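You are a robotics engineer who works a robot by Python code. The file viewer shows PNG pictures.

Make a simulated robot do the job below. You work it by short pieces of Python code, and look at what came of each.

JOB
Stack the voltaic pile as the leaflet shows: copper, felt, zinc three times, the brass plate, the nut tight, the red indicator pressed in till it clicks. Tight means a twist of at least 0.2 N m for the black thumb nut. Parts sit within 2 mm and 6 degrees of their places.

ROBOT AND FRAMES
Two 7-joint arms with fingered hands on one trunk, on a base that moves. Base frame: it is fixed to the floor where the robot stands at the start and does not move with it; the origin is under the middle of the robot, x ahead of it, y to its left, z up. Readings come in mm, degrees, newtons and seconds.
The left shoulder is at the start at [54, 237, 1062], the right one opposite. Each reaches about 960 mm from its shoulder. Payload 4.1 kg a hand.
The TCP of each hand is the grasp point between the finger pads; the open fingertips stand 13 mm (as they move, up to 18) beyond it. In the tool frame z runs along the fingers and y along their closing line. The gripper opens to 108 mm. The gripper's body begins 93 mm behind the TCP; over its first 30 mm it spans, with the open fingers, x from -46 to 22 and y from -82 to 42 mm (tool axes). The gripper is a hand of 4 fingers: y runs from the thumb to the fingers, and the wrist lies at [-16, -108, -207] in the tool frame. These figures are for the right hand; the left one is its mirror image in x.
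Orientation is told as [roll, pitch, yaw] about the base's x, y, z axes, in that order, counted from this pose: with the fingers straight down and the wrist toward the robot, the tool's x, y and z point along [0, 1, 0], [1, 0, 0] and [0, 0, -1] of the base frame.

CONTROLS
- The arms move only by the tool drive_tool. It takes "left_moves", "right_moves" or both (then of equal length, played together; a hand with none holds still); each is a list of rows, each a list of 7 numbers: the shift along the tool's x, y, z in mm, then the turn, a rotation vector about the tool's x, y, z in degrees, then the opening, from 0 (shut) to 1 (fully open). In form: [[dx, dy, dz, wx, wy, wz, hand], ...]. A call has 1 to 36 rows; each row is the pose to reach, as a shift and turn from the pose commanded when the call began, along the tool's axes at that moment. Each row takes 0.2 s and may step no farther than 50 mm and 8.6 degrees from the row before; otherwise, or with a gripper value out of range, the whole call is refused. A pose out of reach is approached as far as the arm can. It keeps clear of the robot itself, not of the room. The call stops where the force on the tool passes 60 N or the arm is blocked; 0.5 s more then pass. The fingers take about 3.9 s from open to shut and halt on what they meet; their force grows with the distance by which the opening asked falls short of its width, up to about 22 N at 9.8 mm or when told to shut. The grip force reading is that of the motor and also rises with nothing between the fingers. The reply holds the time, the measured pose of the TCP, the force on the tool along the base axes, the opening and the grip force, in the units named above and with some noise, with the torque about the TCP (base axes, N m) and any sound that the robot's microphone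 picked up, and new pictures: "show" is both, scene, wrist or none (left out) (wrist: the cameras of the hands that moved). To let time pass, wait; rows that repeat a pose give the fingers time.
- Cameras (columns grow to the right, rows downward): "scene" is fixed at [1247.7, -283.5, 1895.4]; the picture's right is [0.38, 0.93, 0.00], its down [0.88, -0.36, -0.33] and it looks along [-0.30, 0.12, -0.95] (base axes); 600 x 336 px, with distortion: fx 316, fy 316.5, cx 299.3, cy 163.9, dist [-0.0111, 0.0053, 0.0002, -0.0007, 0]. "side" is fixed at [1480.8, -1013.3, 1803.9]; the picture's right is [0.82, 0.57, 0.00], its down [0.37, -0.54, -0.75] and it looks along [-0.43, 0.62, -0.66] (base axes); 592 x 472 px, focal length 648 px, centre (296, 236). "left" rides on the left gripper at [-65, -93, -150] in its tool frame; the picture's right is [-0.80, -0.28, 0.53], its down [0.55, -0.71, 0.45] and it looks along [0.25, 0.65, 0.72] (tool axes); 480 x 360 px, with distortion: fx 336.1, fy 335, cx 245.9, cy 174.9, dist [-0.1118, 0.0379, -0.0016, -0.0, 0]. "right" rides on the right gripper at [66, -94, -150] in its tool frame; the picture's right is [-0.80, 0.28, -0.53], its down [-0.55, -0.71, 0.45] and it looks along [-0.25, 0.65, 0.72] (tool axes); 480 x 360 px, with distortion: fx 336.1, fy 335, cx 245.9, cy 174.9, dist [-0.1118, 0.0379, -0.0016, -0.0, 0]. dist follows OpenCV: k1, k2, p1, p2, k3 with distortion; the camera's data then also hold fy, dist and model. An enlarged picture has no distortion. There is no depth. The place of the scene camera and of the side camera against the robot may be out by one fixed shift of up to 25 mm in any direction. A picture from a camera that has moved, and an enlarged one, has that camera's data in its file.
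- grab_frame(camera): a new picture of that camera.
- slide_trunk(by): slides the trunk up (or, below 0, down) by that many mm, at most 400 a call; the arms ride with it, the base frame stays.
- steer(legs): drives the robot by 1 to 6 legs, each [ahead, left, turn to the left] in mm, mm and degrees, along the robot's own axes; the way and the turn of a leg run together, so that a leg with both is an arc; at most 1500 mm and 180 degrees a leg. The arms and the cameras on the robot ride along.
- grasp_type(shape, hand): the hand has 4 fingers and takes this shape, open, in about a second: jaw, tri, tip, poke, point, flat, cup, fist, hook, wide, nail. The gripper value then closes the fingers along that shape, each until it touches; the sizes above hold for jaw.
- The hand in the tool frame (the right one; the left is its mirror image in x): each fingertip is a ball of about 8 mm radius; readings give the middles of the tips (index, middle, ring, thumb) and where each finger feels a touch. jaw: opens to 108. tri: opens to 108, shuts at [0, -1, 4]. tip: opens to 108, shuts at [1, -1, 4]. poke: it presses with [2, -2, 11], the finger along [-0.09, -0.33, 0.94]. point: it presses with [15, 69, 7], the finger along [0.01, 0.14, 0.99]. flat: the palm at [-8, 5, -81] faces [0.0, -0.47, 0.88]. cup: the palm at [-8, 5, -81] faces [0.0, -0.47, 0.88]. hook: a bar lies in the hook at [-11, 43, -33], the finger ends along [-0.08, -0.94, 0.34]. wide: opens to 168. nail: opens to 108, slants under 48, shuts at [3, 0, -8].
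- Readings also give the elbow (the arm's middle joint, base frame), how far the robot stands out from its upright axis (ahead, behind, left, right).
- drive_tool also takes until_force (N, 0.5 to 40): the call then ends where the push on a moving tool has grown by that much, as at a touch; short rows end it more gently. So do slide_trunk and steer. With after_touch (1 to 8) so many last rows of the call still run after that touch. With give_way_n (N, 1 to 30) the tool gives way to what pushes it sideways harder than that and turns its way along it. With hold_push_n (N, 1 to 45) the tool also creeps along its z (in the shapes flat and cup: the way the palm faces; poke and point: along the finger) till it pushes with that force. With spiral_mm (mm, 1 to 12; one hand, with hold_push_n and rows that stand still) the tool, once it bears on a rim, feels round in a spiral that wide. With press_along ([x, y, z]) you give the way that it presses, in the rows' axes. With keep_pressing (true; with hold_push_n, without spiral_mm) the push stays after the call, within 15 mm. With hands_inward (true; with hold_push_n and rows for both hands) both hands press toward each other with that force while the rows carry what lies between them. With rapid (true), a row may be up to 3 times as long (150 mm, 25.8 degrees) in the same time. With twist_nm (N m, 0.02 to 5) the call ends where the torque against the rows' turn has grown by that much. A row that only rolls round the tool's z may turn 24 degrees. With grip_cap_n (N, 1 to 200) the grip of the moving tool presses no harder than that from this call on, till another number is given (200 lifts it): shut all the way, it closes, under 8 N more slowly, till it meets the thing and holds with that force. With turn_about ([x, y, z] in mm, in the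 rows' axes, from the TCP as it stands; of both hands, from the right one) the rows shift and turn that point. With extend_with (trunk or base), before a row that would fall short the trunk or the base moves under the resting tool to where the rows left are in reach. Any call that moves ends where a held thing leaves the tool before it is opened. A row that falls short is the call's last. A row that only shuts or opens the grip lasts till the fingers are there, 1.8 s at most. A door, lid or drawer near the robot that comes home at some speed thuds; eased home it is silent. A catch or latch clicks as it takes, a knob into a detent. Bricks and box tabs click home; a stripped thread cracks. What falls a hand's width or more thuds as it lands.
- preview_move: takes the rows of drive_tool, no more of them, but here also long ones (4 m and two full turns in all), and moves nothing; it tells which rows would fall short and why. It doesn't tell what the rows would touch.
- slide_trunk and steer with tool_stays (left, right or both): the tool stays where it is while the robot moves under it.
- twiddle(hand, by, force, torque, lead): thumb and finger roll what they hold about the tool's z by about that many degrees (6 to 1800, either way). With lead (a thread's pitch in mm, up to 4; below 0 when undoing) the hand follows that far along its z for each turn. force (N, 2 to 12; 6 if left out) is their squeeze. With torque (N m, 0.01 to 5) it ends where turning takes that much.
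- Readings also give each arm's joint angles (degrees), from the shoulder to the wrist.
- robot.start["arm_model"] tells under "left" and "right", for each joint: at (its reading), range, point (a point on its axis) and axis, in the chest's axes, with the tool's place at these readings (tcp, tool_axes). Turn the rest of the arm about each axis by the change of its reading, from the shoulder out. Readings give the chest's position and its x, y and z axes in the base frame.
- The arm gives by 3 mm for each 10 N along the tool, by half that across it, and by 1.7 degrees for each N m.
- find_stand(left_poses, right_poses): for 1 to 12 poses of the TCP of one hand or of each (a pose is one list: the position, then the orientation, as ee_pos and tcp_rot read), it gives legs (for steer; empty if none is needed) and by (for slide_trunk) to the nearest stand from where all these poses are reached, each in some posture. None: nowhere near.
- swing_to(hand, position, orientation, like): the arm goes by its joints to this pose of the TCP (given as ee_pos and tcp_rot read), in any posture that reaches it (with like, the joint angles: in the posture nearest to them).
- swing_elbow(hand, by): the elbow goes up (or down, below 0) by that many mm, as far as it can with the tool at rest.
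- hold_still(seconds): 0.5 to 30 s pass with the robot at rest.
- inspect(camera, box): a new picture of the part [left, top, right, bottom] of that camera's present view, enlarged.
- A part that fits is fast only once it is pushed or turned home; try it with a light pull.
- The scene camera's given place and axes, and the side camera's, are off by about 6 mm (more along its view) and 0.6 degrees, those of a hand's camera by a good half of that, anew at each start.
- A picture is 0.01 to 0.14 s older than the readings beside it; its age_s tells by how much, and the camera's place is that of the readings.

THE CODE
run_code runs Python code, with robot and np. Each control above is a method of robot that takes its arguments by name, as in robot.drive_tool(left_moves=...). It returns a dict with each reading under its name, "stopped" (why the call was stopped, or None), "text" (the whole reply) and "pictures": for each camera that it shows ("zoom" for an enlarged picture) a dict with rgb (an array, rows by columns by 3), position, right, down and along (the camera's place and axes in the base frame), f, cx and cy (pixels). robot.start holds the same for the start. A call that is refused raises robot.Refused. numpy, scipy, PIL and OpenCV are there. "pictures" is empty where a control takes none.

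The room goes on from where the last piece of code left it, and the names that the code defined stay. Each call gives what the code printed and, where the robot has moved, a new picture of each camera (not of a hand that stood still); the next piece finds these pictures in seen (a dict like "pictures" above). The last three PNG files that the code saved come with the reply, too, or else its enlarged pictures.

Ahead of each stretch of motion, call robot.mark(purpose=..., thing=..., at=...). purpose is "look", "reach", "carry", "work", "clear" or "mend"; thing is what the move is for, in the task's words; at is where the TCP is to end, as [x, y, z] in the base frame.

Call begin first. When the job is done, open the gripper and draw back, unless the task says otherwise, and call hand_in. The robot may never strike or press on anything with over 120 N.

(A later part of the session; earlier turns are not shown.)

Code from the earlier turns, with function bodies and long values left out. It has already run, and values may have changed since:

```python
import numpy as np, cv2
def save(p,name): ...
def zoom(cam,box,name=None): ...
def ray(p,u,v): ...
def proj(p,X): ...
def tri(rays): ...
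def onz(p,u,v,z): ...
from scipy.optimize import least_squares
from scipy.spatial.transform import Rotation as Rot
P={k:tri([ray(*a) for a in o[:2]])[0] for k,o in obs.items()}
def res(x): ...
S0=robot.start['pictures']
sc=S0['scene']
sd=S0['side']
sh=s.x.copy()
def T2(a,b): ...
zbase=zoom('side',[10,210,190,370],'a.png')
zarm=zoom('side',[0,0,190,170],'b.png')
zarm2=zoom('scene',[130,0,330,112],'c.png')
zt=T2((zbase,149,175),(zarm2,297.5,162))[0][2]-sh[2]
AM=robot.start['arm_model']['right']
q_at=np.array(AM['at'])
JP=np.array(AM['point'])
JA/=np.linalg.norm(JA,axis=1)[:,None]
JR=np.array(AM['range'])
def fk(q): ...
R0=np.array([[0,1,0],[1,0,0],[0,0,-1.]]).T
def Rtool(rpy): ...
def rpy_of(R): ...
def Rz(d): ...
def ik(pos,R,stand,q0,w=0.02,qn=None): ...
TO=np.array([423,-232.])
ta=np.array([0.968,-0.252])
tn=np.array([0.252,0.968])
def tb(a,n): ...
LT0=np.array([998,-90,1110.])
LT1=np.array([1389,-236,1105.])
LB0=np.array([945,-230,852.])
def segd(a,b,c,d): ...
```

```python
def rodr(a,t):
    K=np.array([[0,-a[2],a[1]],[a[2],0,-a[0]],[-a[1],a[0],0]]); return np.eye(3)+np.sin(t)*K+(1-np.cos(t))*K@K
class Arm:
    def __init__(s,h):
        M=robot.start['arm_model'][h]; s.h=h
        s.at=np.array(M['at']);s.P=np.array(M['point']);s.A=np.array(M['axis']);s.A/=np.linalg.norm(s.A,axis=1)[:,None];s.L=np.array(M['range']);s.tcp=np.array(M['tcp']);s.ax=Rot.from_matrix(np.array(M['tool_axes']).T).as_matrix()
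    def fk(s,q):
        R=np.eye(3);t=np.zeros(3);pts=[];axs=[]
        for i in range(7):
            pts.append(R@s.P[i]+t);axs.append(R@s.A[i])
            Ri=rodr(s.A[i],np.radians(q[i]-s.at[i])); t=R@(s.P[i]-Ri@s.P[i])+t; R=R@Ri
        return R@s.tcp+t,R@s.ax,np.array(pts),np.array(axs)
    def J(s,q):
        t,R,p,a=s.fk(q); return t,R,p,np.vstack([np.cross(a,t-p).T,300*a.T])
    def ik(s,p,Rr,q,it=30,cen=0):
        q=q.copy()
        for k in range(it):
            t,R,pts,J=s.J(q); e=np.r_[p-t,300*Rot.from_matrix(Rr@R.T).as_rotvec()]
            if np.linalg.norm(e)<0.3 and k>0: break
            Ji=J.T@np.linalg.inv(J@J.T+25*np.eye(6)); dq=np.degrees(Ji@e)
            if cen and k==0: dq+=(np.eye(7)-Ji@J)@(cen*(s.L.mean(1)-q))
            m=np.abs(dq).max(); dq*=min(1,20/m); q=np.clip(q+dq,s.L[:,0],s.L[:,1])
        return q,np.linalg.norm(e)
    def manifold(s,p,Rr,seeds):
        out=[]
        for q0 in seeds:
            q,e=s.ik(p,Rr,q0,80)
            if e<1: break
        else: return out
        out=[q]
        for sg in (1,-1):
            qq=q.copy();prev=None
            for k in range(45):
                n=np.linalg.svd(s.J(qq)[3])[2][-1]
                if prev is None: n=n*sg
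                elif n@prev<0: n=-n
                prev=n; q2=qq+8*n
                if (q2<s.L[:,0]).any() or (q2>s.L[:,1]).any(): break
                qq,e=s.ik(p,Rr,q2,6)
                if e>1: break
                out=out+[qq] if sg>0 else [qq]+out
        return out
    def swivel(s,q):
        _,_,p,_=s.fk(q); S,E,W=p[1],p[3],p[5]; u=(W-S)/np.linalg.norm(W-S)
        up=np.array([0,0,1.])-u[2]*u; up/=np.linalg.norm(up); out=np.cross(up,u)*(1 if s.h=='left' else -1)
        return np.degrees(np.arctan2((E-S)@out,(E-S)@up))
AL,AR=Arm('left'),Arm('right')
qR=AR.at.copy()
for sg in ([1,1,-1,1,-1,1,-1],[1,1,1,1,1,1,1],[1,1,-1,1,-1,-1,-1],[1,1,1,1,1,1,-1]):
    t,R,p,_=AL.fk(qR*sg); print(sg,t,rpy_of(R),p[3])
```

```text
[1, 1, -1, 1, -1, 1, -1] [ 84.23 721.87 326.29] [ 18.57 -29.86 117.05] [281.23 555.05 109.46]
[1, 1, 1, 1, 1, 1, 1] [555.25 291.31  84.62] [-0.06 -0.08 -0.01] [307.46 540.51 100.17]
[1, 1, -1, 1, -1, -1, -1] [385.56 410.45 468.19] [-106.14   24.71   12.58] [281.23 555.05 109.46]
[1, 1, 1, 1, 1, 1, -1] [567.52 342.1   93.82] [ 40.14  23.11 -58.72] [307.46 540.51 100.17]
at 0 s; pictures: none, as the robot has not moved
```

```python
import time
seeds=[qR,np.array([40,40,-40,80,-120,70,-120.]),np.array([-20,50,30,90,-140,80,-120.]),np.array([20,50,-20,90,40,-70,50.]),np.array([-30,50,-20,90,20,-70,0.])]
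def evalpose(A,st,pos,yaw,sd_=seeds):
    x,y,h,tr=st; o=np.array([x,y,1055+tr])
    p=Rz(h).T@(np.array(pos)-o); Rr=Rz(h).T@Rtool([0,0,yaw])
    m=A.manifold(p,Rr,sd_); rows=[]
    for q in m:
        pts=A.fk(q)[2]@Rz(h).T+o
        rows.append((A.swivel(q),segd(pts[3],pts[5],LT0,LT1),q,pts[3]))
    return rows
def summ(A,st,poses,sd_=seeds):
    print(A.h,np.round(st))
    for nm,pos,yaw in poses:
        r=evalpose(A,st,pos,yaw,sd_)
        if not r: print('  ',nm,yaw,'none');continue
        sw=np.array([a[0] for a in r]); s=''
        for tgt in (0,30,60,90,120):
            i=np.argmin(abs(sw-tgt)); s+= f' {tgt}:{r[i][1]:.0f}' if abs(sw[i]-tgt)<8 else ''
        i=np.argmin(abs(sw-60))
        print('  ',nm,yaw,'sw %.0f..%.0f'%(sw.min(),sw.max()),s,np.round(r[i][2]))
t0=time.time()
for a,ht,tr in [(380,45,300),(450,45,300),(450,60,300),(330,20,300),(450,45,200)]:
    st=(*tb(a,-325),ht-14.6,tr)
    summ(AL,st,[('cu1',[559,-205,878],50),('fe1',[601,-42,878],40),('led',[836,-275,890],30),('fe3',[879,-113,878],20),('fe3hi',[879,-113,990],20),('pile',[1190,-2,895],0),('pile',[1190,-2,895],-25),('sock',[1240,-11,895],-25)])
print(time.time()-t0)
```

```text
left [ 709. -642.   30.  300.]
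   cu1 50 none
   fe1 40 sw 39..52  60:491 [ -60.   72.    9.  105. -119.    9. -167.]
   led 30 sw -179..175  60:333 90:347 120:347 [  37.   69. -119.  140.  -28.  -79.  119.]
   fe3 20 sw 53..107  60:232 90:232 [  20.   83.  -59.  120. -156.   35. -116.]
   fe3hi 20 sw 38..115  60:246 90:246 120:246 [  24.   96.  -53.  129. -140.   37. -121.]
   pile 0 sw -177..176  60:99 90:89 120:73 [  69.   52. -115.   61.  -14.   11.  116.]
   pile -25 sw -177..176  30:124 60:120 90:109 120:88 [ 65.  48. -87.  60. 126. -35. -54.]
   sock -25 sw -173..179  30:109 60:100 90:85 120:64 [ 66.  39. -83.  45. 126. -41. -58.]
left [ 777. -660.   30.  300.]
   cu1 50 none
   fe1 40 sw -177..180  60:491 90:491 120:491 [-66.  62.   4. 110.   9.  -5.  54.]
   led 30 sw 96..115  90:347 120:347 [ -40.   49.   -5.  142. -164.   55. -146.]
   fe3 20 sw 49..88  60:232 90:232 [ -11.   84.  -29.  117. -147.   27. -134.]
   fe3hi 20 sw 38..92  60:246 90:246 [ -31.   94.   -1.  126. -129.   30. -140.]
   pile 0 sw -177..177  60:102 90:86 120:68 [  64.   61. -110.   70.  -19.   10.  113.]
   pile -25 sw -178..175  30:134 60:127 90:111 120:88 [ 63.  58. -89.  71. 127. -31. -56.]
   sock -25 sw -179..174  30:131 60:117 90:94 120:59 [ 64.  51. -86.  63. 125. -35. -54.]
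left [ 777. -660.   45.  300.]
   cu1 50 sw 43..60  60:554 [ -64.   56.   14.  120. -132.   20. -170.]
   fe1 40 sw 32..38  30:491 [ -24.   95.  -30.  101. -132.    1. -143.]
   led 30 sw 104..134  120:347 [ -10.   58.  -29.  139. -163.   62. -139.]
   fe3 20 sw 49..96  60:232 90:232 [  45.   77.  -82.  114. -150.   28. -124.]
   fe3hi 20 sw 36..102  30:246 60:246 90:246 [  56.   88.  -84.  123. -132.   31. -133.]
   pile 0 sw -174..180  30:96 60:91 90:79 120:60 [  74.   39. -104.   70.   95.  -16.    0.]
   pile -25 sw -176..177  30:105 60:101 90:90 120:74 [ 70.  32. -87.  48. 128. -43. -63.]
   sock -25 sw -161..172  0:68 30:69 60:68 90:65 120:64 [ 67.  15. -53.  22.  99. -58. -69.]
left [ 661. -630.    5.  300.]
   cu1 50 none
   fe1 40 sw -177..178  90:491 120:491 [-66.  13.  34. 124.  51. -39.  -7.]
   led 30 sw 128..133  [ -52.   12.   14.  143. -164.   59. -165.]
   fe3 20 sw 53..97  60:232 90:232 [ -47.   73.    4.  122. -157.   34. -122.]
   fe3hi 20 sw 40..49  [ 101.  135. -146.  134. -153.   30. -114.]
   pile 0 sw -174..180  60:107 90:94 120:77 [ 41.  80. -88.  72. -30.   8. 126.]
   pile -25 sw -176..177  30:142 60:135 90:122 120:100 [ 38.  77. -66.  77. 119. -28. -46.]
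   sock -25 sw -175..178  30:140 60:129 90:107 120:76 [ 47.  71. -74.  68. 125. -30. -49.]
left [ 777. -660.   30.  200.]
   cu1 50 none
   fe1 40 sw -20..28  0:489 30:491 [  76.  136. -138.  114. -161.   -6. -113.]
   led 30 none
   fe3 20 sw 39..91  60:232 90:232 [ -25.   96.   -9.  126. -134.   28. -135.]
   fe3hi 20 sw 27..80  30:246 60:246 [  88.  122. -116.  133. -112.   26. -151.]
   pile 0 sw -178..177  60:100 90:91 120:78 [  75.   69. -111.   77.  -39.   16.  136.]
   pile -25 sw -179..175  30:131 60:126 90:114 120:99 [ 72.  67. -91.  83. 124. -34. -46.]
   sock -25 sw -175..179  30:128 60:116 90:96 120:71 [ 75.  59. -93.  75. 127. -35. -46.]
2.8314738273620605
at 0 s; pictures: none, as the robot has not moved
```

```python
for a,ht,tr in [(200,105,320),(200,115,320),(280,100,320),(280,110,360),(150,120,320)]:
    st=(*tb(a,-325),ht-14.6,tr)
    summ(AR,st,[('cu1',[559,-205,878],100),('fe1',[601,-42,878],80),('led',[836,-275,890],60),('fe3',[879,-113,878],40),('mid',[950,20,990],10),('pilehi',[1190,-2,990],-25),('pile',[1190,-2,895],-25),('sock',[1240,-11,895],-25)])
for a,ht,tr in [(500,110,300),(500,135,300),(420,120,300)]:
    st=(*tb(a,-325),ht-14.6,tr)
    summ(AR,st,[('cu1',[559,-205,878],110),('fe1',[601,-42,878],100),('led',[836,-275,890],80),('fe3',[879,-113,878],70),('mid',[1020,-70,1150],120),('pilehi',[1190,-2,1100],165),('pile',[1190,-2,895],170),('sock',[1240,-11,895],170)])
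```

```text
right [ 535. -597.   90.  320.]
   cu1 100 sw -175..180  60:287 90:179 120:225 [  79.   19. -138.  124.    8.  -80.  150.]
   fe1 80 sw 6..106  0:401 30:362 60:270 90:172 [  78.   28. -109.   96. -144.   67.  -59.]
   led 60 sw -177..178  60:247 90:334 120:351 [  44.   65. -124.  137.  -12.  -92.  147.]
   fe3 40 sw 17..100  30:186 60:173 90:191 [  60.   61.  -98.  110. -148.   78.  -47.]
   mid 10 sw 25..116  30:190 60:176 90:141 120:120 [  77.   61. -101.   84. -116.   79.  -52.]
   pilehi -25 sw 25..110  30:158 60:145 90:124 [  63.   67.  -86.   49. -109.   81.  -63.]
   pile -25 sw 24..104  30:85 60:71 90:49 [  56.   57.  -85.   34. -110.   73.  -66.]
   sock -25 sw 28..98  30:80 60:68 90:53 [  53.   55.  -77.   22. -113.   70.  -76.]
right [ 535. -597.  100.  320.]
   cu1 100 sw -176..178  60:304 90:163 120:200 [  76.   26. -142.  129.    5.  -86.  156.]
   fe1 80 sw 10..103  30:358 60:263 90:156 [  73.   40. -107.  104. -148.   72.  -55.]
   led 60 sw -178..176  30:213 60:268 90:345 120:351 [ 11.  73. -94. 138. -20. -91. 138.]
   fe3 40 sw 14..97  30:181 60:168 90:188 [  43.   73.  -84.  116. -152.   80.  -46.]
   mid 10 sw 26..119  30:190 60:175 90:139 120:116 [  68.   76.  -94.   92. -119.   80.  -49.]
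   pilehi -25 sw 25..114  30:161 60:149 90:120 120:94 [  49.   81.  -76.   57. -108.   80.  -61.]
   pile -25 sw 19..107  30:95 60:75 90:50 [  41.   70.  -69.   44. -114.   74.  -63.]
   sock -25 sw 18..103  30:93 60:74 90:52 [  37.   69.  -63.   35. -115.   71.  -72.]
right [ 612. -617.   85.  320.]
   cu1 100 sw 7..103  0:457 30:412 60:291 90:188 [  83.    6. -112.  104. -149.   73.  -56.]
   fe1 80 sw 7..107  0:394 30:352 60:265 90:187 [  81.   13. -107.   80. -137.   64.  -66.]
   led 60 sw -175..179  60:208 90:210 120:320 [  71.   38. -142.  136.   10.  -95.  170.]
   fe3 40 sw 17..106  30:194 60:165 90:168 [  72.   43. -106.  102. -139.   79.  -41.]
   mid 10 sw 24..118  30:190 60:171 90:136 120:112 [  82.   45. -102.   75. -112.   82.  -50.]
   pilehi -25 sw 27..112  30:159 60:149 90:124 120:101 [  73.   55.  -98.   49. -103.   83.  -56.]
   pile -25 sw 28..107  30:87 60:73 90:53 [  63.   45.  -91.   34. -108.   78.  -60.]
   sock -25 sw 29..102  30:86 60:72 90:55 [  60.   46.  -84.   27. -113.   76.  -67.]
right [ 612. -617.   95.  360.]
   cu1 100 sw 7..90  0:459 30:423 60:311 90:196 [  77.   12. -116.  105. -153.   76.  -49.]
   fe1 80 sw 12..104  30:362 60:278 90:190 [  75.   21. -109.   83. -142.   65.  -58.]
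   led 60 sw -176..179  60:195 90:220 120:337 [  58.   45. -140.  133.    3.  -98.  171.]
   fe3 40 sw 16..96  30:185 60:159 90:170 [  59.   52. -100.  104. -146.   81.  -39.]
   mid 10 sw 24..113  30:190 60:176 90:139 120:117 [  74.   56. -101.   81. -116.   80.  -44.]
   pilehi -25 sw 24..113  30:164 60:154 90:130 120:105 [  59.   67.  -86.   55. -108.   82.  -53.]
   pile -25 sw 22..105  30:99 60:84 90:59 [  52.   56.  -85.   39. -109.   74.  -56.]
   sock -25 sw 21..101  30:99 60:83 90:61 [  49.   57.  -79.   33. -112.   72.  -63.]
right [ 486. -584.  105.  320.]
   cu1 100 sw -176..178  60:270 90:160 120:235 [  65.   40. -141.  133.   -6.  -91.  150.]
   fe1 80 sw 11..97  30:368 60:261 90:158 [  66.   53. -105.  113. -155.   73.  -55.]
   led 60 sw -1..169  0:237 30:294 60:346 90:351 120:351 [-36.  69. -45. 135. -26. -75. 120.]
   fe3 40 sw 7..92  0:197 30:182 60:185 90:209 [  12.   82.  -54.  118. -156.   76.  -55.]
   mid 10 sw 30..115  30:190 60:177 90:143 120:129 [  48.   88.  -76.   95. -123.   79.  -54.]
   pilehi -25 sw 21..113  30:159 60:146 90:122 120:97 [  29.   87.  -58.   53. -109.   77.  -68.]
   pile -25 sw 14..107  30:90 60:72 90:45 [  27.   75.  -56.   40. -114.   70.  -70.]
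   sock -25 sw 15..99  30:84 60:70 90:52 [  27.   72.  -52.   26. -114.   66.  -81.]
right [ 825. -673.   95.  300.]
   cu1 110 sw 20..112  30:371 60:294 90:203 [  90.   -6. -109.   72. -131.   57.  -73.]
   fe1 100 sw 22..116  30:291 60:241 90:185 120:185 [  84.   -1. -107.   49. -121.   48.  -93.]
   led 80 sw 1..106  0:335 30:287 60:209 90:123 [  83.   17. -115.  117. -141.   88.  -31.]
   fe3 70 sw 14..105  30:168 60:141 90:120 [  79.   31. -108.   98. -138.   74.  -51.]
   mid 120 sw 41..130  60:250 90:250 120:161 [ 105.   79. -116.  110.  -95.   30. -148.]
   pilehi 165 sw 41..161  60:257 90:213 120:158 [ 82.  79. -95.  84. 141. -53. -69.]
   pile 170 sw -174..180  30:123 60:104 90:66 120:26 [ 57.  62. -80.  65. 135. -52. -86.]
   sock 170 sw -179..175  30:123 60:105 90:68 120:31 [ 55.  63. -78.  59. 138. -57. -92.]
right [ 825. -673.  120.  300.]
   cu1 110 sw 5..107  0:436 30:399 60:299 90:158 [  84.   20. -110.   95. -138.   70.  -55.]
   fe1 100 sw 17..114  30:316 60:221 90:126 120:93 [  76.   34. -102.   81. -136.   61.  -73.]
   led 80 sw 14..99  30:282 60:184 90:81 [  73.   34. -119.  131. -144.   99.  -12.]
   fe3 70 sw 12..100  30:158 60:115 90:84 [  61.   61.  -98.  117. -147.   84.  -43.]
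   mid 120 sw 36..103  30:250 60:250 90:250 [  54.  121.  -76.  123.  -94.   28. -154.]
   pilehi 165 sw 55..151  60:256 90:209 120:147 [-54. 100.  34.  91. 140. -54. -71.]
   pile 170 sw 36..176  30:136 60:111 90:62 120:19 [ -2.  84. -27.  78. 133. -50. -86.]
   sock 170 sw 35..179  30:135 60:110 90:63 120:22 [ -6.  83. -22.  71. 136. -56. -93.]
right [ 748. -652.  105.  300.]
   cu1 110 sw -3..108  0:439 30:405 60:300 90:155 [  86.   11. -112.   98. -141.   68.  -57.]
   fe1 100 sw 8..116  30:310 60:225 90:133 120:125 [  80.   24. -104.   81. -137.   58.  -75.]
   led 80 sw 9..87  30:254 60:166 90:105 [  72.   34. -119.  133. -153.   99.  -24.]
   fe3 70 sw 12..101  30:159 60:130 90:118 [  68.   54. -105.  115. -149.   79.  -48.]
   mid 120 sw 65..105  60:250 90:250 [ 123.  107. -142.  115.  -88.   30. -169.]
   pilehi 165 sw 41..152  60:252 90:214 120:156 [ 53.  98. -70.  84. 142. -60. -77.]
   pile 170 sw -176..178  30:122 60:101 90:59 120:27 [ 35.  77. -61.  65. 137. -58. -94.]
   sock 170 sw -178..175  30:118 60:97 90:62 120:33 [  31.   76.  -54.   56.  136.  -65. -100.]
at 0 s; pictures: none, as the robot has not moved
```

```python
w1=zoom('side',[310,0,390,70],'a.png'); w2=zoom('scene',[340,0,450,62],'b.png'); w3=zoom('side',[0,0,130,104],'c.png')
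```

```text
at 0 s; pictures: a.png, b.png, c.png
```

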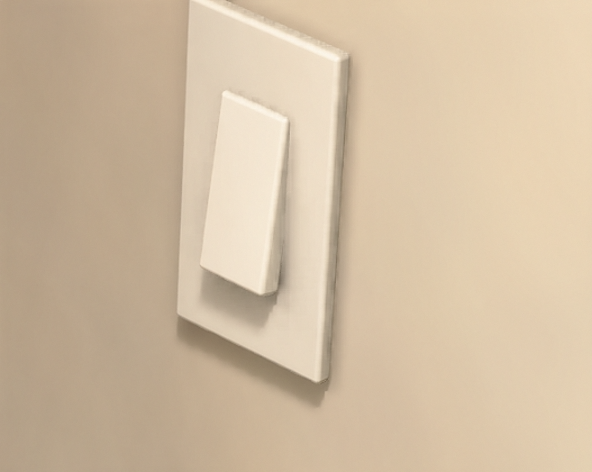

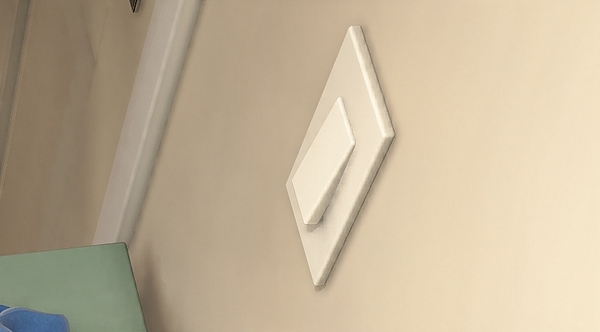

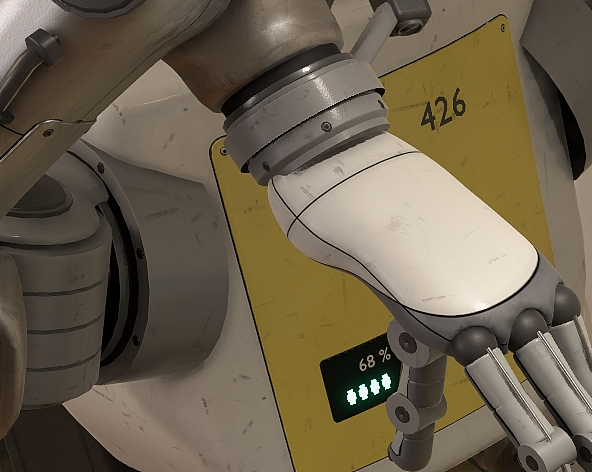

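```python
def an(X): d=np.array(X[:2])-TO; return np.round([d@ta,d@tn,X[2]])
for a,b in [((w1,349,53),(w2,396,134)),((w1,328,377),(w2,324,285)),((w1,178,315),(w2,286,184))]:
    X,e=T2(a,b); print(X,e,an(X))
print(an([1190,-2,880]),an([562,258,850]),an([1154,117,850]),an([1540,19,850]),an([956,-367.6,850]),an([1340,-470,850]))
st0=robot.start
def tips_world(r):
    return np.array(r['right_fingertips'])@Rtool(r['right_tcp_rot']).T+r['right_ee_pos']
tw=tips_world(st0); print(tw)
print(proj(zarm2,tw-sh),proj(zarm,tw-sh))
print('cam',proj(w3,np.array(S0['right']['position'])-sh), 'wrist',proj(w3,np.array([446.8+3,-305.2-1,292.1+1055])-sh))
print('scale px/mm',w3['f']/((np.array([480,-305,1303])-sh-w3['position'])@w3['along']))
r=robot.preview_move(right_moves=[[0,-200,100,0,0,0,1]]);print(r['text'])
```

```text
[ 787.7   228.71 1209.65] [1.4, 1.4] [ 237.  538. 1210.]
[ 787.65  227.65 1097.4 ] [0.9, 0.9] [ 237.  537. 1097.]
[ 718.43  240.88 1096.58] [0.7, 0.7] [ 167.  532. 1097.]
[684. 416. 880.] [ 11. 509. 850.] [620. 522. 850.] [1018.  524.  850.] [550.   3. 850.] [948.   1. 850.]
[[ 619.59 -281.99 1134.02]
 [ 620.69 -300.89 1133.76]
 [ 620.2  -318.4  1138.  ]
 [ 497.2  -297.8  1136.68]]
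[[247.26 164.41]
 [228.3  171.86]
 [208.73 174.47]
 [193.93  70.7 ]] [[395.61 318.92]
 [376.89 331.66]
 [356.47 337.2 ]
 [253.92 274.12]]
cam [[420.14  35.64]] wrist [[202.89 -58.55]]
scale px/mm 2.5268397207254862
every row is in reach
right fingertips at the last pose, as now bent (base frame): [[418.0, -281.0, 1035.0], [419.0, -300.0, 1035.0], [419.0, -318.0, 1039.0], [296.0, -297.0, 1037.0]]
at 0 s; pictures: scene, side
```

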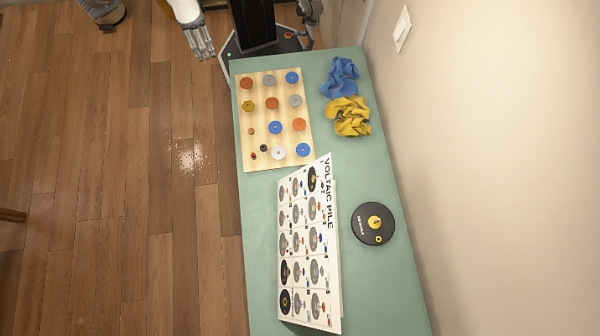

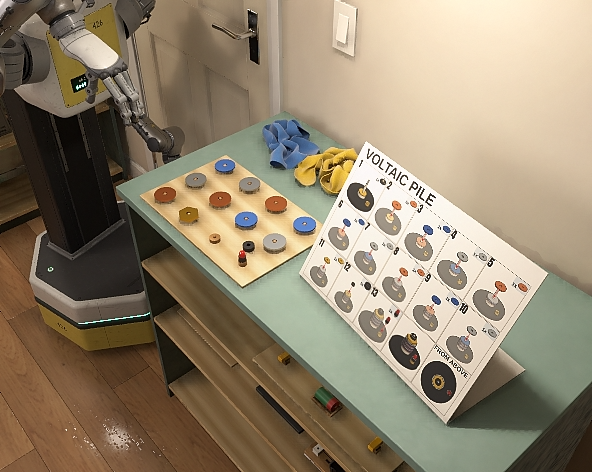

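```python
def chain(q,st):
    x,y,h,tr=st; o=np.array([x,y,1055+tr]); t,R,p,a=AR.fk(q)
    fe=p[5]-65*a[5]; fs=p[4]-110*a[4]
    C=np.array([p[1],p[3],fs,fe,p[5],p[5]+170*a[6]])
    return C@Rz(h).T+o
def leafpts():
    P=[]
    LB1=np.array([1335,-377,851.]); LK0=np.array([1012,-54,850.])
    for a,b in [(LT0,LT1),(LT0,LB0),(LT0,LK0)]:
        P+=list(a+(b-a)*np.linspace(0,1,50)[:,None])
    return np.array(P)
LP=leafpts()
def clr(C):
    s=np.linspace(0,1,30)[:,None]
    return [round(np.min(np.linalg.norm((C[i]+(C[i+1]-C[i])*s)[:,None]-LP[None],axis=2))) for i in range(len(C)-1)]
def sim(st,poses,cen,q=None):
    x,y,h,tr=st; o=np.array([x,y,1055+tr]); q=qR.copy() if q is None else q.copy()
    t,R,_,_=AR.fk(q); cur=Rz(h)@t+o; cy=rpy_of(Rz(h)@R)[2]
    print('stand',np.round(st),'cen',cen,'start',np.round(cur))
    for nm,pos,yaw in poses:
        emax=0;cm=999
        for s_ in np.linspace(0,1,21)[1:]:
            q,e=AR.ik(Rz(h).T@(cur+(np.array(pos)-cur)*s_-o),Rz(h).T@Rtool([0,0,cy+(yaw-cy)*s_]),q,30,cen); emax=max(e,emax); cm=min(cm,min(clr(chain(q,st))))
        cur=np.array(pos,float);cy=yaw
        print('  ',nm,yaw,np.round(q),'e%.0f'%emax,'sw%.0f'%AR.swivel(q),clr(chain(q,st)),cm)
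poses=[('cu3',[786,-90,878],55),('mid',[950,20,990],5),('pilehi',[1190,-2,980],-18),('pile',[1190,-2,893],-18),('sock',[1240,-11,888],-18),('pile20',[1190,-2,940],20),('pilehi',[1190,-2,980],-18),('mid',[950,20,990],5),('cu1',[559,-205,878],90),('fe1',[601,-42,878],70),('led',[836,-275,890],65),('zn3',[858,-194,878],55),('fe3',[879,-113,878],40)]
for a,ht,tr in [(300,105,350),(360,105,350),(360,90,320),(330,115,370)]:
    for cen in (0,0.03):
        sim((*tb(a,-325),ht-14.6,tr),poses,cen)
```

```text
.  -47.] e0 sw63 [315, 308, 308, 434, 382] 105
   fe1 70 [  82.    9. -114.   73. -129.   64.  -55.] e0 sw55 [308, 300, 300, 405, 372] 300
   led 65 [  74.   28. -130.  126. -155.   91.  -16.] e0 sw43 [228, 203, 198, 298, 148] 148
   zn3 55 [  73.   38. -121.  115. -150.   81.  -26.] e0 sw47 [241, 220, 179, 234, 97] 97
   fe3 40 [  71.   42. -112.  100. -139.   77.  -34.] e0 sw55 [243, 228, 147, 193, 93] 88
stand [ 690. -637.   90.  350.] cen 0 start [ 975.  -80. 1490.]
   cu3 55 [  44.   29.  -67.   94. -164.   94.  -75.] e0 sw106 [170, 140, 130, 244, 184] 130
   mid 5 [  51.   34.  -46.   74. -153.  112.  -63.] e0 sw109 [173, 146, 115, 196, 102] 101
   pilehi -18 [  44.   50.  -37.   62. -149.  104.  -64.] e0 sw102 [202, 185, 125, 150, 131] 80
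   pile -18 [  43.   42.  -38.   49. -154.   93.  -64.] e0 sw100 [182, 169, 64, 129, 129] 64
   sock -18 [  42.   45.  -37.   45. -153.   88.  -68.] e0 sw97 [187, 178, 65, 139, 139] 64
   pile20 20 [  36.   57.  -42.   74. -150.   81.  -86.] e0 sw94 [223, 206, 98, 77, 77] 66
   pilehi -18 [  44.   49.  -37.   62. -150.  104.  -64.] e0 sw102 [201, 184, 125, 150, 131] 80
   mid 5 [  51.   34.  -46.   74. -154.  112.  -63.] e0 sw109 [173, 146, 115, 196, 102] 80
   cu1 90 [  54.    7.  -85.   91. -164.   89.  -80.] e0 sw105 [200, 171, 171, 434, 382] 104
   fe1 70 [  58.    7.  -74.   66. -160.   81.  -83.] e0 sw102 [205, 173, 173, 404, 372] 166
   led 65 [  51.   38.  -97.  125. -164.  102.  -50.] e1 sw89 [172, 140, 140, 290, 149] 134
   zn3 55 [  52.   41.  -91.  112. -157.   94.  -51.] e0 sw84 [178, 148, 147, 226, 97] 97
   fe3 40 [  54.   39.  -83.   97. -149.   92.  -52.] e0 sw85 [179, 151, 117, 186, 93] 88
stand [ 690. -637.   90.  350.] cen 0.03 start [ 975.  -80. 1490.]
   cu3 55 [  55.   30.  -82.   92. -154.   89.  -63.] e0 sw90 [169, 139, 128, 255, 184] 128
   mid 5 [  71.   40.  -86.   70. -120.   94.  -46.] e0 sw75 [250, 243, 172, 196, 102] 102
   pilehi -18 [  68.   56.  -93.   57. -109.   84.  -50.] e0 sw62 [275, 275, 184, 150, 131] 80
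   pile -18 [  62.   47.  -97.   43. -107.   75.  -52.] e0 sw57 [222, 222, 120, 129, 129] 120
   sock -18 [  61.   49.  -99.   39. -104.   71.  -57.] e0 sw53 [222, 222, 119, 139, 139] 119
   pile20 20 [  69.   61. -104.   70. -121.   60.  -65.] e0 sw51 [294, 294, 137, 77, 77] 77
   pilehi -18 [  70.   56.  -97.   56. -106.   82.  -50.] e0 sw59 [281, 281, 186, 150, 131] 80
   mid 5 [  79.   39. -101.   69. -109.   86.  -43.] e0 sw63 [284, 284, 190, 196, 102] 80
   cu1 90 [  84.   -4. -115.   86. -137.   71.  -49.] e0 sw59 [332, 325, 325, 434, 382] 105
   fe1 70 [  83.   -0. -116.   60. -122.   61.  -60.] e0 sw52 [311, 303, 303, 405, 372] 303
   led 65 [  80.   17. -130.  120. -145.   86.  -11.] e0 sw45 [251, 231, 223, 298, 148] 148
   zn3 55 [  79.   27. -124.  109. -141.   78.  -21.] e0 sw47 [251, 233, 189, 234, 97] 97
   fe3 40 [  77.   31. -117.   94. -131.   75.  -30.] e0 sw52 [250, 239, 154, 193, 93] 88
stand [ 690. -637.   75.  320.] cen 0 start [1109. -173. 1460.]
   cu3 55 [  53.   15.  -71.   85. -163.   92.  -83.] e0 sw108 [206, 178, 148, 238, 184] 106
   mid 5 [  63.   16.  -50.   59. -157.  108.  -70.] e0 sw110 [200, 175, 120, 194, 102] 102
   pilehi -18 [  61.   30.  -42.   46. -156.  102.  -71.] e0 sw105 [212, 197, 120, 150, 131] 80
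   pile -18 [  60.   22.  -41.   28. -161.   88.  -72.] e0 sw96 [200, 191, 62, 129, 129] 62
   sock -18 [  60.   24.  -40.   22. -161.   82.  -76.] e0 sw88 [202, 197, 64, 138, 138] 62
   pile20 20 [  52.   39.  -48.   64. -154.   82.  -94.] e0 sw102 [226, 210, 85, 77, 77] 62
   pilehi -18 [  60.   30.  -42.   46. -157.  102.  -71.] e0 sw105 [212, 196, 119, 150, 131] 80
   mid 5 [  63.   16.  -50.   59. -158.  109.  -71.] e0 sw110 [200, 175, 119, 194, 102] 80
   cu1 90 [  56.   -5.  -84.   85. -164.   86.  -92.] e0 sw109 [227, 196, 196, 432, 382] 104
   fe1 70 [  61.  -10.  -70.   54. -163.   77.  -94.] e0 sw107 [247, 216, 216, 391, 372] 195
   led 65 [  52.   30.  -88.  122. -164.  101.  -68.] e0 sw99 [212, 183, 183, 280, 149] 149
   zn3 55 [  53.   29.  -82.  108. -160.   96.  -69.] e0 sw98 [208, 178, 178, 215, 97] 97
   fe3 40 [  54.   25.  -74.   91. -156.   96.  -68.] e0 sw99 [202, 172, 128, 173, 93] 88
stand [ 690. -637.   75.  320.] cen 0.03 start [1109. -173. 1460.]
   cu3 55 [  65.   15.  -86.   83. -149.   85.  -70.] e0 sw88 [199, 170, 150, 250, 184] 106
   mid 5 [  82.   19.  -91.   53. -116.   91.  -55.] e0 sw71 [261, 255, 170, 196, 102] 102
   pilehi -18 [  78.   33.  -99.   39. -104.   84.  -60.] e0 sw60 [265, 265, 170, 150, 131] 80
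   pile -18 [  71.   22. -102.   20. -102.   76.  -66.] e0 sw56 [214, 214, 94, 129, 129] 94
   sock -18 [  69.   23. -102.   13. -101.   72.  -72.] e0 sw52 [209, 209, 88, 138, 138] 88
   pile20 20 [  80.   41. -110.   58. -112.   59.  -74.] e0 sw51 [287, 287, 130, 77, 77] 77
   pilehi -18 [  80.   33. -105.   39.  -99.   82.  -60.] e0 sw57 [270, 270, 173, 150, 131] 80
   mid 5 [  88.   18. -107.   52. -101.   83.  -53.] e0 sw57 [290, 290, 185, 196, 102] 80
   cu1 90 [  95.  -18. -116.   78. -129.   62.  -55.] e0 sw50 [360, 351, 351, 434, 382] 104
   fe1 70 [  89.  -17. -117.   46. -112.   56.  -74.] e0 sw50 [326, 314, 310, 405, 372] 310
   led 65 [  93.    4. -129.  116. -139.   76.  -16.] e0 sw38 [300, 281, 261, 298, 148] 148
   zn3 55 [  89.   13. -124.  102. -134.   71.  -29.] e0 sw44 [283, 267, 209, 234, 97] 97
   fe3 40 [  86.   16. -119.   85. -123.   70.  -39.] e0 sw49 [272, 261, 163, 193, 93] 88
stand [ 661. -630.  100.  370.] cen 0 start [ 845.  -31. 1510.]
   cu3 55 [  36.   42.  -65.  102. -164.   93.  -69.] e0 sw100 [160, 129, 125, 250, 184] 125
   mid 5 [  41.   50.  -44.   83. -147.  109.  -57.] e0 sw101 [182, 159, 128, 196, 102] 101
   pilehi -18 [  31.   64.  -35.   66. -140.   98.  -60.] e0 sw91 [226, 214, 146, 150, 131] 80
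   pile -18 [  30.   55.  -36.   53. -145.   88.  -61.] e0 sw90 [193, 183, 81, 129, 129] 81
   sock -18 [  29.   57.  -35.   48. -144.   83.  -66.] e0 sw87 [199, 192, 81, 139, 139] 81
   pile20 20 [  23.   69.  -39.   77. -143.   73.  -81.] e0 sw81 [251, 238, 114, 77, 77] 77
   pilehi -18 [  31.   64.  -35.   66. -140.   98.  -60.] e0 sw91 [226, 213, 146, 150, 131] 80
   mid 5 [  41.   50.  -44.   83. -147.  109.  -57.] e0 sw101 [182, 159, 128, 196, 102] 80
   cu1 90 [  53.   18.  -89.  100. -164.   91.  -70.] e0 sw100 [193, 171, 171, 434, 382] 104
   fe1 70 [  55.   22.  -78.   78. -157.   83.  -73.] e0 sw94 [188, 160, 160, 405, 372] 157
   led 65 [  54.   43. -112.  127. -164.   99.  -30.] e2 sw68 [179, 149, 149, 298, 149] 126
   zn3 55 [  57.   48. -107.  116. -156.   89.  -32.] e0 sw61 [203, 179, 152, 234, 97] 97
   fe3 40 [  58.   50. -100.  102. -144.   83.  -34.] e0 sw63 [216, 199, 130, 193, 93] 88
stand [ 661. -630.  100.  370.] cen 0.03 start [ 845.  -31. 1510.]
   cu3 55 [  44.   43.  -76.  101. -158.   90.  -60.] e0 sw90 [163, 134, 122, 255, 184] 122
   mid 5 [  59.   56.  -78.   81. -125.   94.  -44.] e0 sw76 [251, 244, 175, 196, 102] 102
   pilehi -18 [  54.   71.  -82.   63. -112.   81.  -50.] e0 sw61 [288, 288, 187, 150, 131] 80
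   pile -18 [  50.   61.  -87.   49. -110.   72.  -51.] e0 sw56 [232, 232, 127, 129, 129] 127
   sock -18 [  49.   62.  -90.   44. -106.   67.  -57.] e0 sw51 [233, 233, 126, 139, 139] 126
   pile20 20 [  54.   75.  -93.   75. -125.   57.  -64.] e0 sw49 [305, 305, 138, 77, 77] 77
   pilehi -18 [  55.   71.  -86.   63. -110.   80.  -49.] e0 sw59 [292, 292, 189, 150, 131] 80
   mid 5 [  67.   57.  -90.   80. -118.   88.  -40.] e0 sw67 [279, 277, 189, 196, 102] 80
   cu1 90 [  73.   10. -111.   96. -147.   81.  -46.] e0 sw69 [303, 296, 296, 434, 382] 105
   fe1 70 [  76.   16. -112.   74. -132.   67.  -51.] e0 sw57 [303, 297, 297, 405, 372] 297
   led 65 [  67.   32. -128.  125. -156.   94.  -11.] e0 sw48 [211, 188, 185, 298, 148] 148
   zn3 55 [  67.   42. -121.  115. -151.   84.  -20.] e0 sw47 [228, 208, 171, 234, 97] 97
   fe3 40 [  65.   47. -111.  101. -140.   78.  -28.] e0 sw54 [236, 224, 145, 193, 93] 88
at 0 s; pictures: none, as the robot has not moved
```

```python
def zoom_at(cam,X,hw,pic=None,name=None):
    p=pic if pic is not None else S0[cam]
    u,v=proj(p,X)[0]; H,W=p['rgb'].shape[:2]; hh=hw*H/W
    u=np.clip(u,hw,W-hw); v=np.clip(v,hh,H-hh)
    return zoom(cam,[round(u-hw),round(v-hh),round(u+hw),round(v+hh)],name)
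ZS={k:zoom_at('scene',P[k],20) for k in P if 'corner' not in k}
ZD={k:zoom_at('side',P[k],24) for k in P if 'corner' not in k}
ZB=zoom('scene',[358,212,392,231],'b.png')
ZB2=zoom('scene',[362,228,396,247])
def mosaic(L,nc,name,sc_=1):
    L=[cv2.resize(a,None,fx=sc_,fy=sc_,interpolation=cv2.INTER_AREA if sc_<1 else cv2.INTER_CUBIC) for a in L]
    H=max(a.shape[0] for a in L);W=max(a.shape[1] for a in L);nr=-(-len(L)//nc)
    M=np.zeros((H*nr,W*nc,3),np.uint8)
    for i,a in enumerate(L): M[i//nc*H:i//nc*H+a.shape[0],i%nc*W:i%nc*W+a.shape[1]]=a
    save(M,name)
mosaic([ZD[k]['rgb'] for k in('cu3','fe2','zn3','brass','nut','led')],3,'a.png')
mosaic([ZB['rgb'],ZB2['rgb']]+[ZS[k]['rgb'] for k in('cu3','brass','nut','led')],2,'b.png')
l1=zoom('side',[355,270,385,294]); l2=zoom('side',[415,360,465,405]); l3=zoom('side',[378,300,408,324]); l4=zoom('side',[352,172,392,204])
mosaic([l1['rgb'],l2['rgb'],l3['rgb'],l4['rgb']],2,'c.png')
for k in('cu3','fe2','zn3','brass','nut','led'): print(k,ZD[k]['f']/((P[k]-ZD[k]['position'])@ZD[k]['along']),ray(ZD[k],296,236)[1])
print(ZB['f'])
```

```text
cu3 5.510846775042548 [-0.47  0.63 -0.62]
fe2 5.667605590777432 [-0.5   0.59 -0.64]
zn3 5.895018168153538 [-0.45  0.6  -0.66]
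brass 5.517430751439351 [-0.57  0.54 -0.62]
nut 5.933517697121808 [-0.48  0.57 -0.67]
led 6.129036813092275 [-0.48  0.56 -0.68]
4801.9
at 0 s; pictures: a.png, b.png, c.png
```

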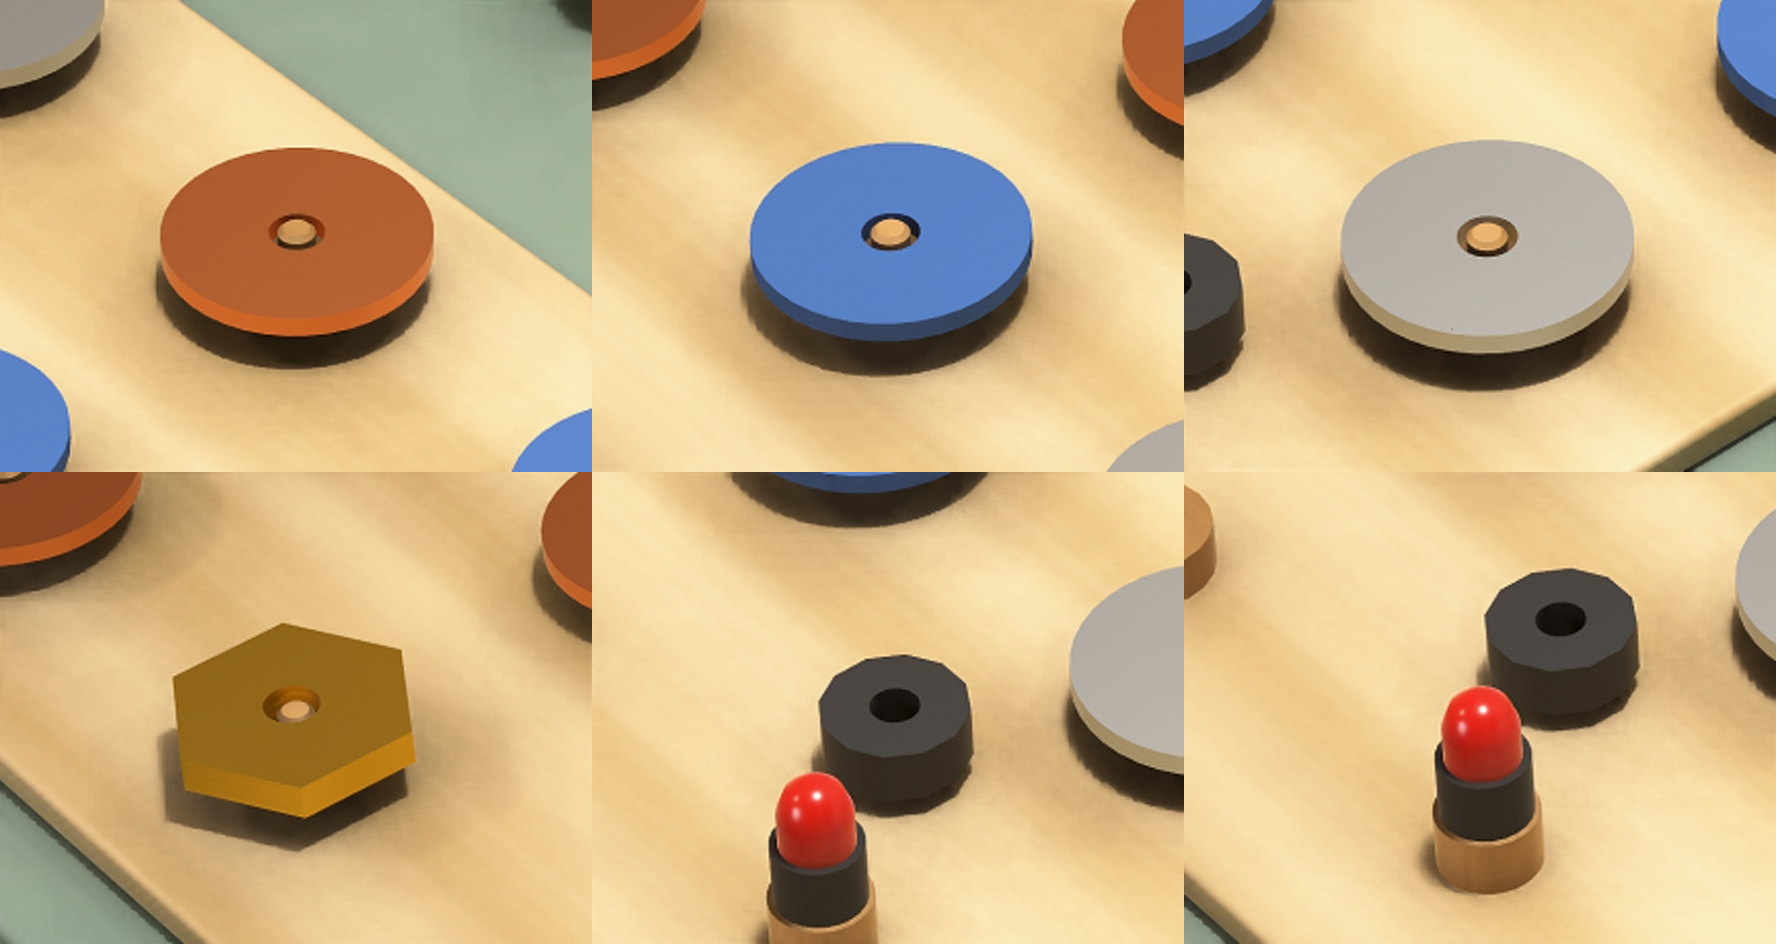

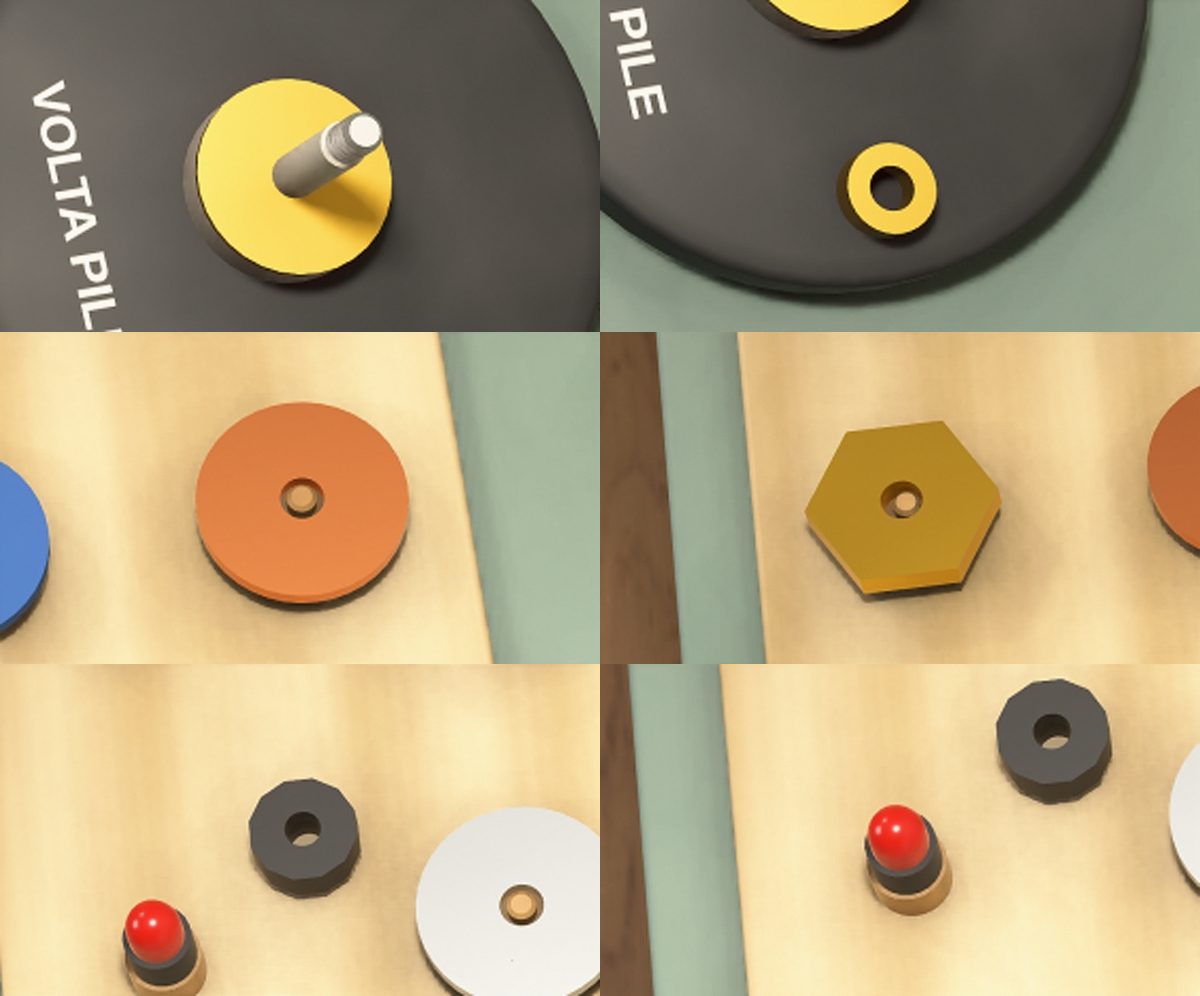

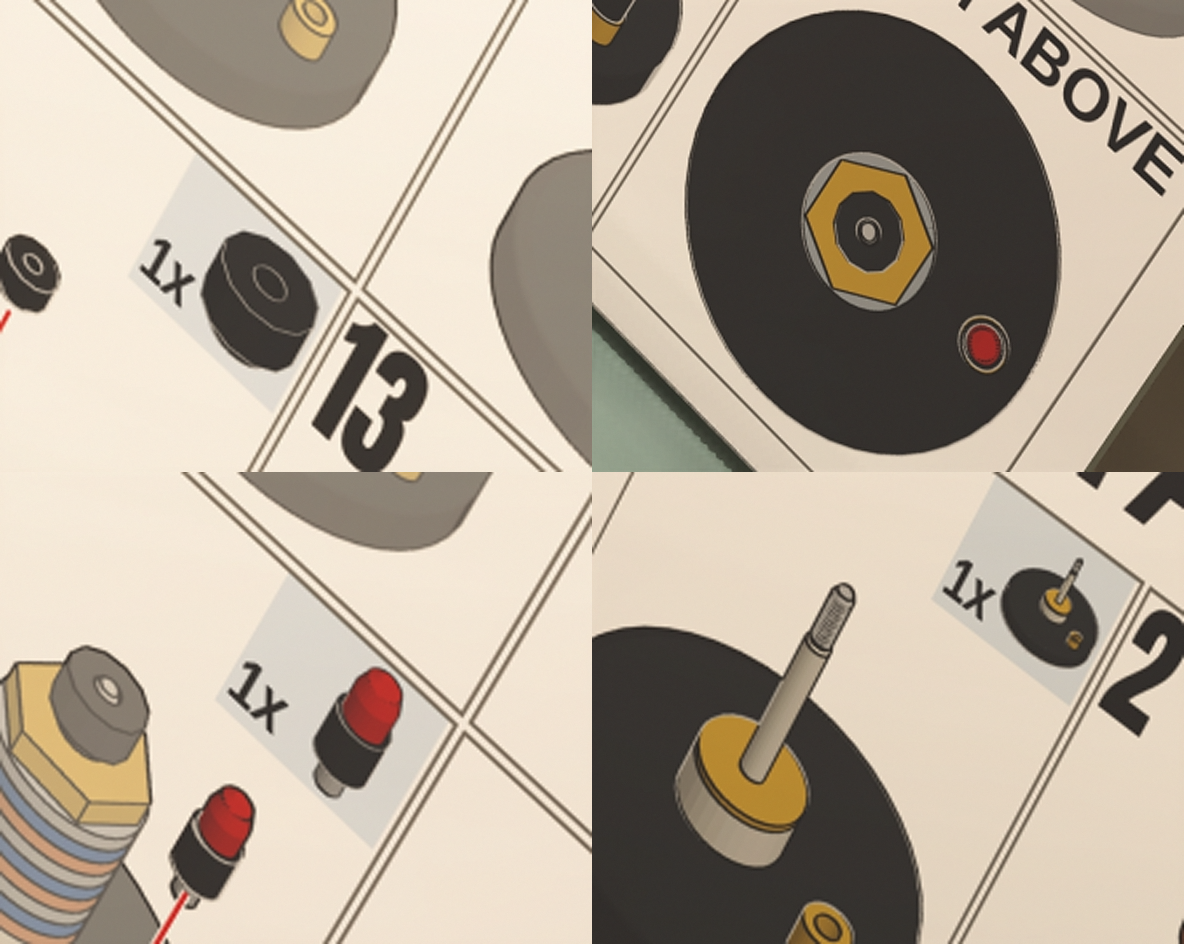

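```python
from scipy.ndimage import map_coordinates, gaussian_filter
def circ(c,r,ang,Rm=None):
    v=np.stack([np.cos(ang),np.sin(ang),0*ang],1)*r
    return np.array(c)+(v if Rm is None else v@Rm.T)
def edges(p,c,r,ang,w=8,Rm=None,sig=0.8,thr=3):
    im=gaussian_filter(p['rgb'].astype(float),(sig,sig,0))
    A=proj(p,circ(c,r,ang,Rm)); B=proj(p,circ(c,r,ang+0.01,Rm)); t=B-A; t/=np.linalg.norm(t,axis=1)[:,None]; n=np.stack([t[:,1],-t[:,0]],1)
    ss=np.arange(-w,w+.01,0.25); out=[]
    H,W=im.shape[:2]
    for a,nn,an_ in zip(A,n,ang):
        pts=a+ss[:,None]*nn
        if pts.min()<1 or pts[:,0].max()>W-2 or pts[:,1].max()>H-2: continue
        v=np.stack([map_coordinates(im[...,k],[pts[:,1],pts[:,0]],order=1) for k in range(3)],1)
        v=gaussian_filter(v,(2,0)); g=np.linalg.norm(np.gradient(v,axis=0),axis=1)*4
        i=np.argmax(g*np.exp(-(ss/w)**2*0.7))
        if g[i]>thr and 1<i<len(ss)-2: out.append(pts[i])
    return np.array(out)
def onplane(p,E,c,Rm=None):
    Rm=np.eye(3) if Rm is None else Rm; n=Rm[:,2]; out=[]
    for u,v in E:
        o,d=ray(p,u,v); out.append(Rm.T@(o+d*((c-o)@n)/(d@n)-c))
    return np.array(out)[:,:2]
def fitcirc(p,c,r,ang=None,w=8,free=True,Rm=None,its=3):
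    ang=np.radians(np.arange(0,360,5.)) if ang is None else ang
    c=np.array(c,float);R_=np.eye(3) if Rm is None else Rm
    for it in range(its):
        E=edges(p,c,r,ang,max(2.5,w/(1+it)),Rm); Q=onplane(p,E,c,Rm)
        s_=least_squares(lambda x:np.linalg.norm(Q-x[:2],axis=1)-(x[2] if free else r),[0,0,r],loss='cauchy',f_scale=0.2)
        c=c+R_@np.r_[s_.x[:2],0]; r=s_.x[2] if free else r
    return c,r,E[abs(s_.fun)<0.4],np.median(abs(s_.fun))
def draw(p,items,sc_=1):
    im=cv2.resize(p['rgb'],None,fx=sc_,fy=sc_,interpolation=cv2.INTER_CUBIC).copy()
    for pts,col in items:
        for u,v in pts:
            if abs(u)<5000 and abs(v)<5000: cv2.circle(im,(int(round((u+.5)*sc_-.5)),int(round((v+.5)*sc_-.5))),1,col,-1)
    return im
FULL=np.radians(np.arange(0,360,6.))
RAYS={};ims=[]
for k in ZS:
    if k in('peg','led'): continue
    rr=4.25 if k=='nut' else 5.15; R_=[];inf=[]
    for p in (ZS[k],ZD[k]):
        c0=P[k]+([0,0,2] if k=='brass' else [0,0,-.5])
        if k in('nut','brass'):
            c,r_,E,m=fitcirc(p,c0,rr,w=6)
        else:
            d=c0-p['position']; a0=np.arctan2(d[1],d[0])
            c,r_,E,m=fitcirc(p,c0,24.8,a0+np.radians(np.arange(-88,89,4.)),w=8)
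        R_.append(ray(p,*proj(p,c)[0])); inf.append((round(r_,2),len(E),round(m,2)))
        if k in('nut','brass','cu1'): ims.append(draw(p,[(proj(p,circ(c,r_,FULL)),(0,255,0))]))
    RAYS[k]=R_; print(k,tri(R_),inf)
mosaic(ims,2,'a.png')
```

```text
cu1 (array([ 567.81, -215.62,  902.94]), [0.3, 0.3]) [(np.float64(24.75), 45, np.float64(0.02)), (np.float64(24.85), 45, np.float64(0.02))]
zn1 (array([ 589.31, -134.41,  904.16]), [0.3, 0.3]) [(np.float64(24.62), 45, np.float64(0.03)), (np.float64(24.8), 45, np.float64(0.02))]
fe1 (array([610.92, -53.35, 905.29]), [0.4, 0.4]) [(np.float64(24.65), 45, np.float64(0.03)), (np.float64(24.79), 45, np.float64(0.03))]
brass (array([ 661.16, -240.21,  904.9 ]), [0.1, 0.1]) [(np.float64(5.18), 72, np.float64(0.02)), (np.float64(5.21), 72, np.float64(0.03))]
cu2 (array([ 682.3 , -157.83,  903.4 ]), [0.1, 0.1]) [(np.float64(24.66), 45, np.float64(0.03)), (np.float64(24.82), 45, np.float64(0.02))]
zn2 (array([703.79, -76.78, 904.59]), [0.1, 0.1]) [(np.float64(24.59), 45, np.float64(0.03)), (np.float64(24.79), 45, np.float64(0.03))]
fe2 (array([ 774.33, -181.03,  902.58]), [0.2, 0.2]) [(np.float64(24.63), 45, np.float64(0.03)), (np.float64(24.82), 45, np.float64(0.02))]
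cu3 (array([795.74, -99.77, 903.66]), [0.1, 0.1]) [(np.float64(24.68), 45, np.float64(0.03)), (np.float64(24.8), 45, np.float64(0.02))]
nut (array([ 830.32, -245.16,  902.11]), [0.2, 0.2]) [(np.float64(4.28), 72, np.float64(0.03)), (np.float64(4.29), 72, np.float64(0.01))]
zn3 (array([ 867.43, -204.34,  901.61]), [0.3, 0.3]) [(np.float64(24.72), 45, np.float64(0.01)), (np.float64(24.82), 45, np.float64(0.02))]
fe3 (array([ 888.7 , -123.12,  902.74]), [0.4, 0.4]) [(np.float64(24.67), 45, np.float64(0.02)), (np.float64(24.83), 45, np.float64(0.02))]
at 0 s; pictures: a.png
```

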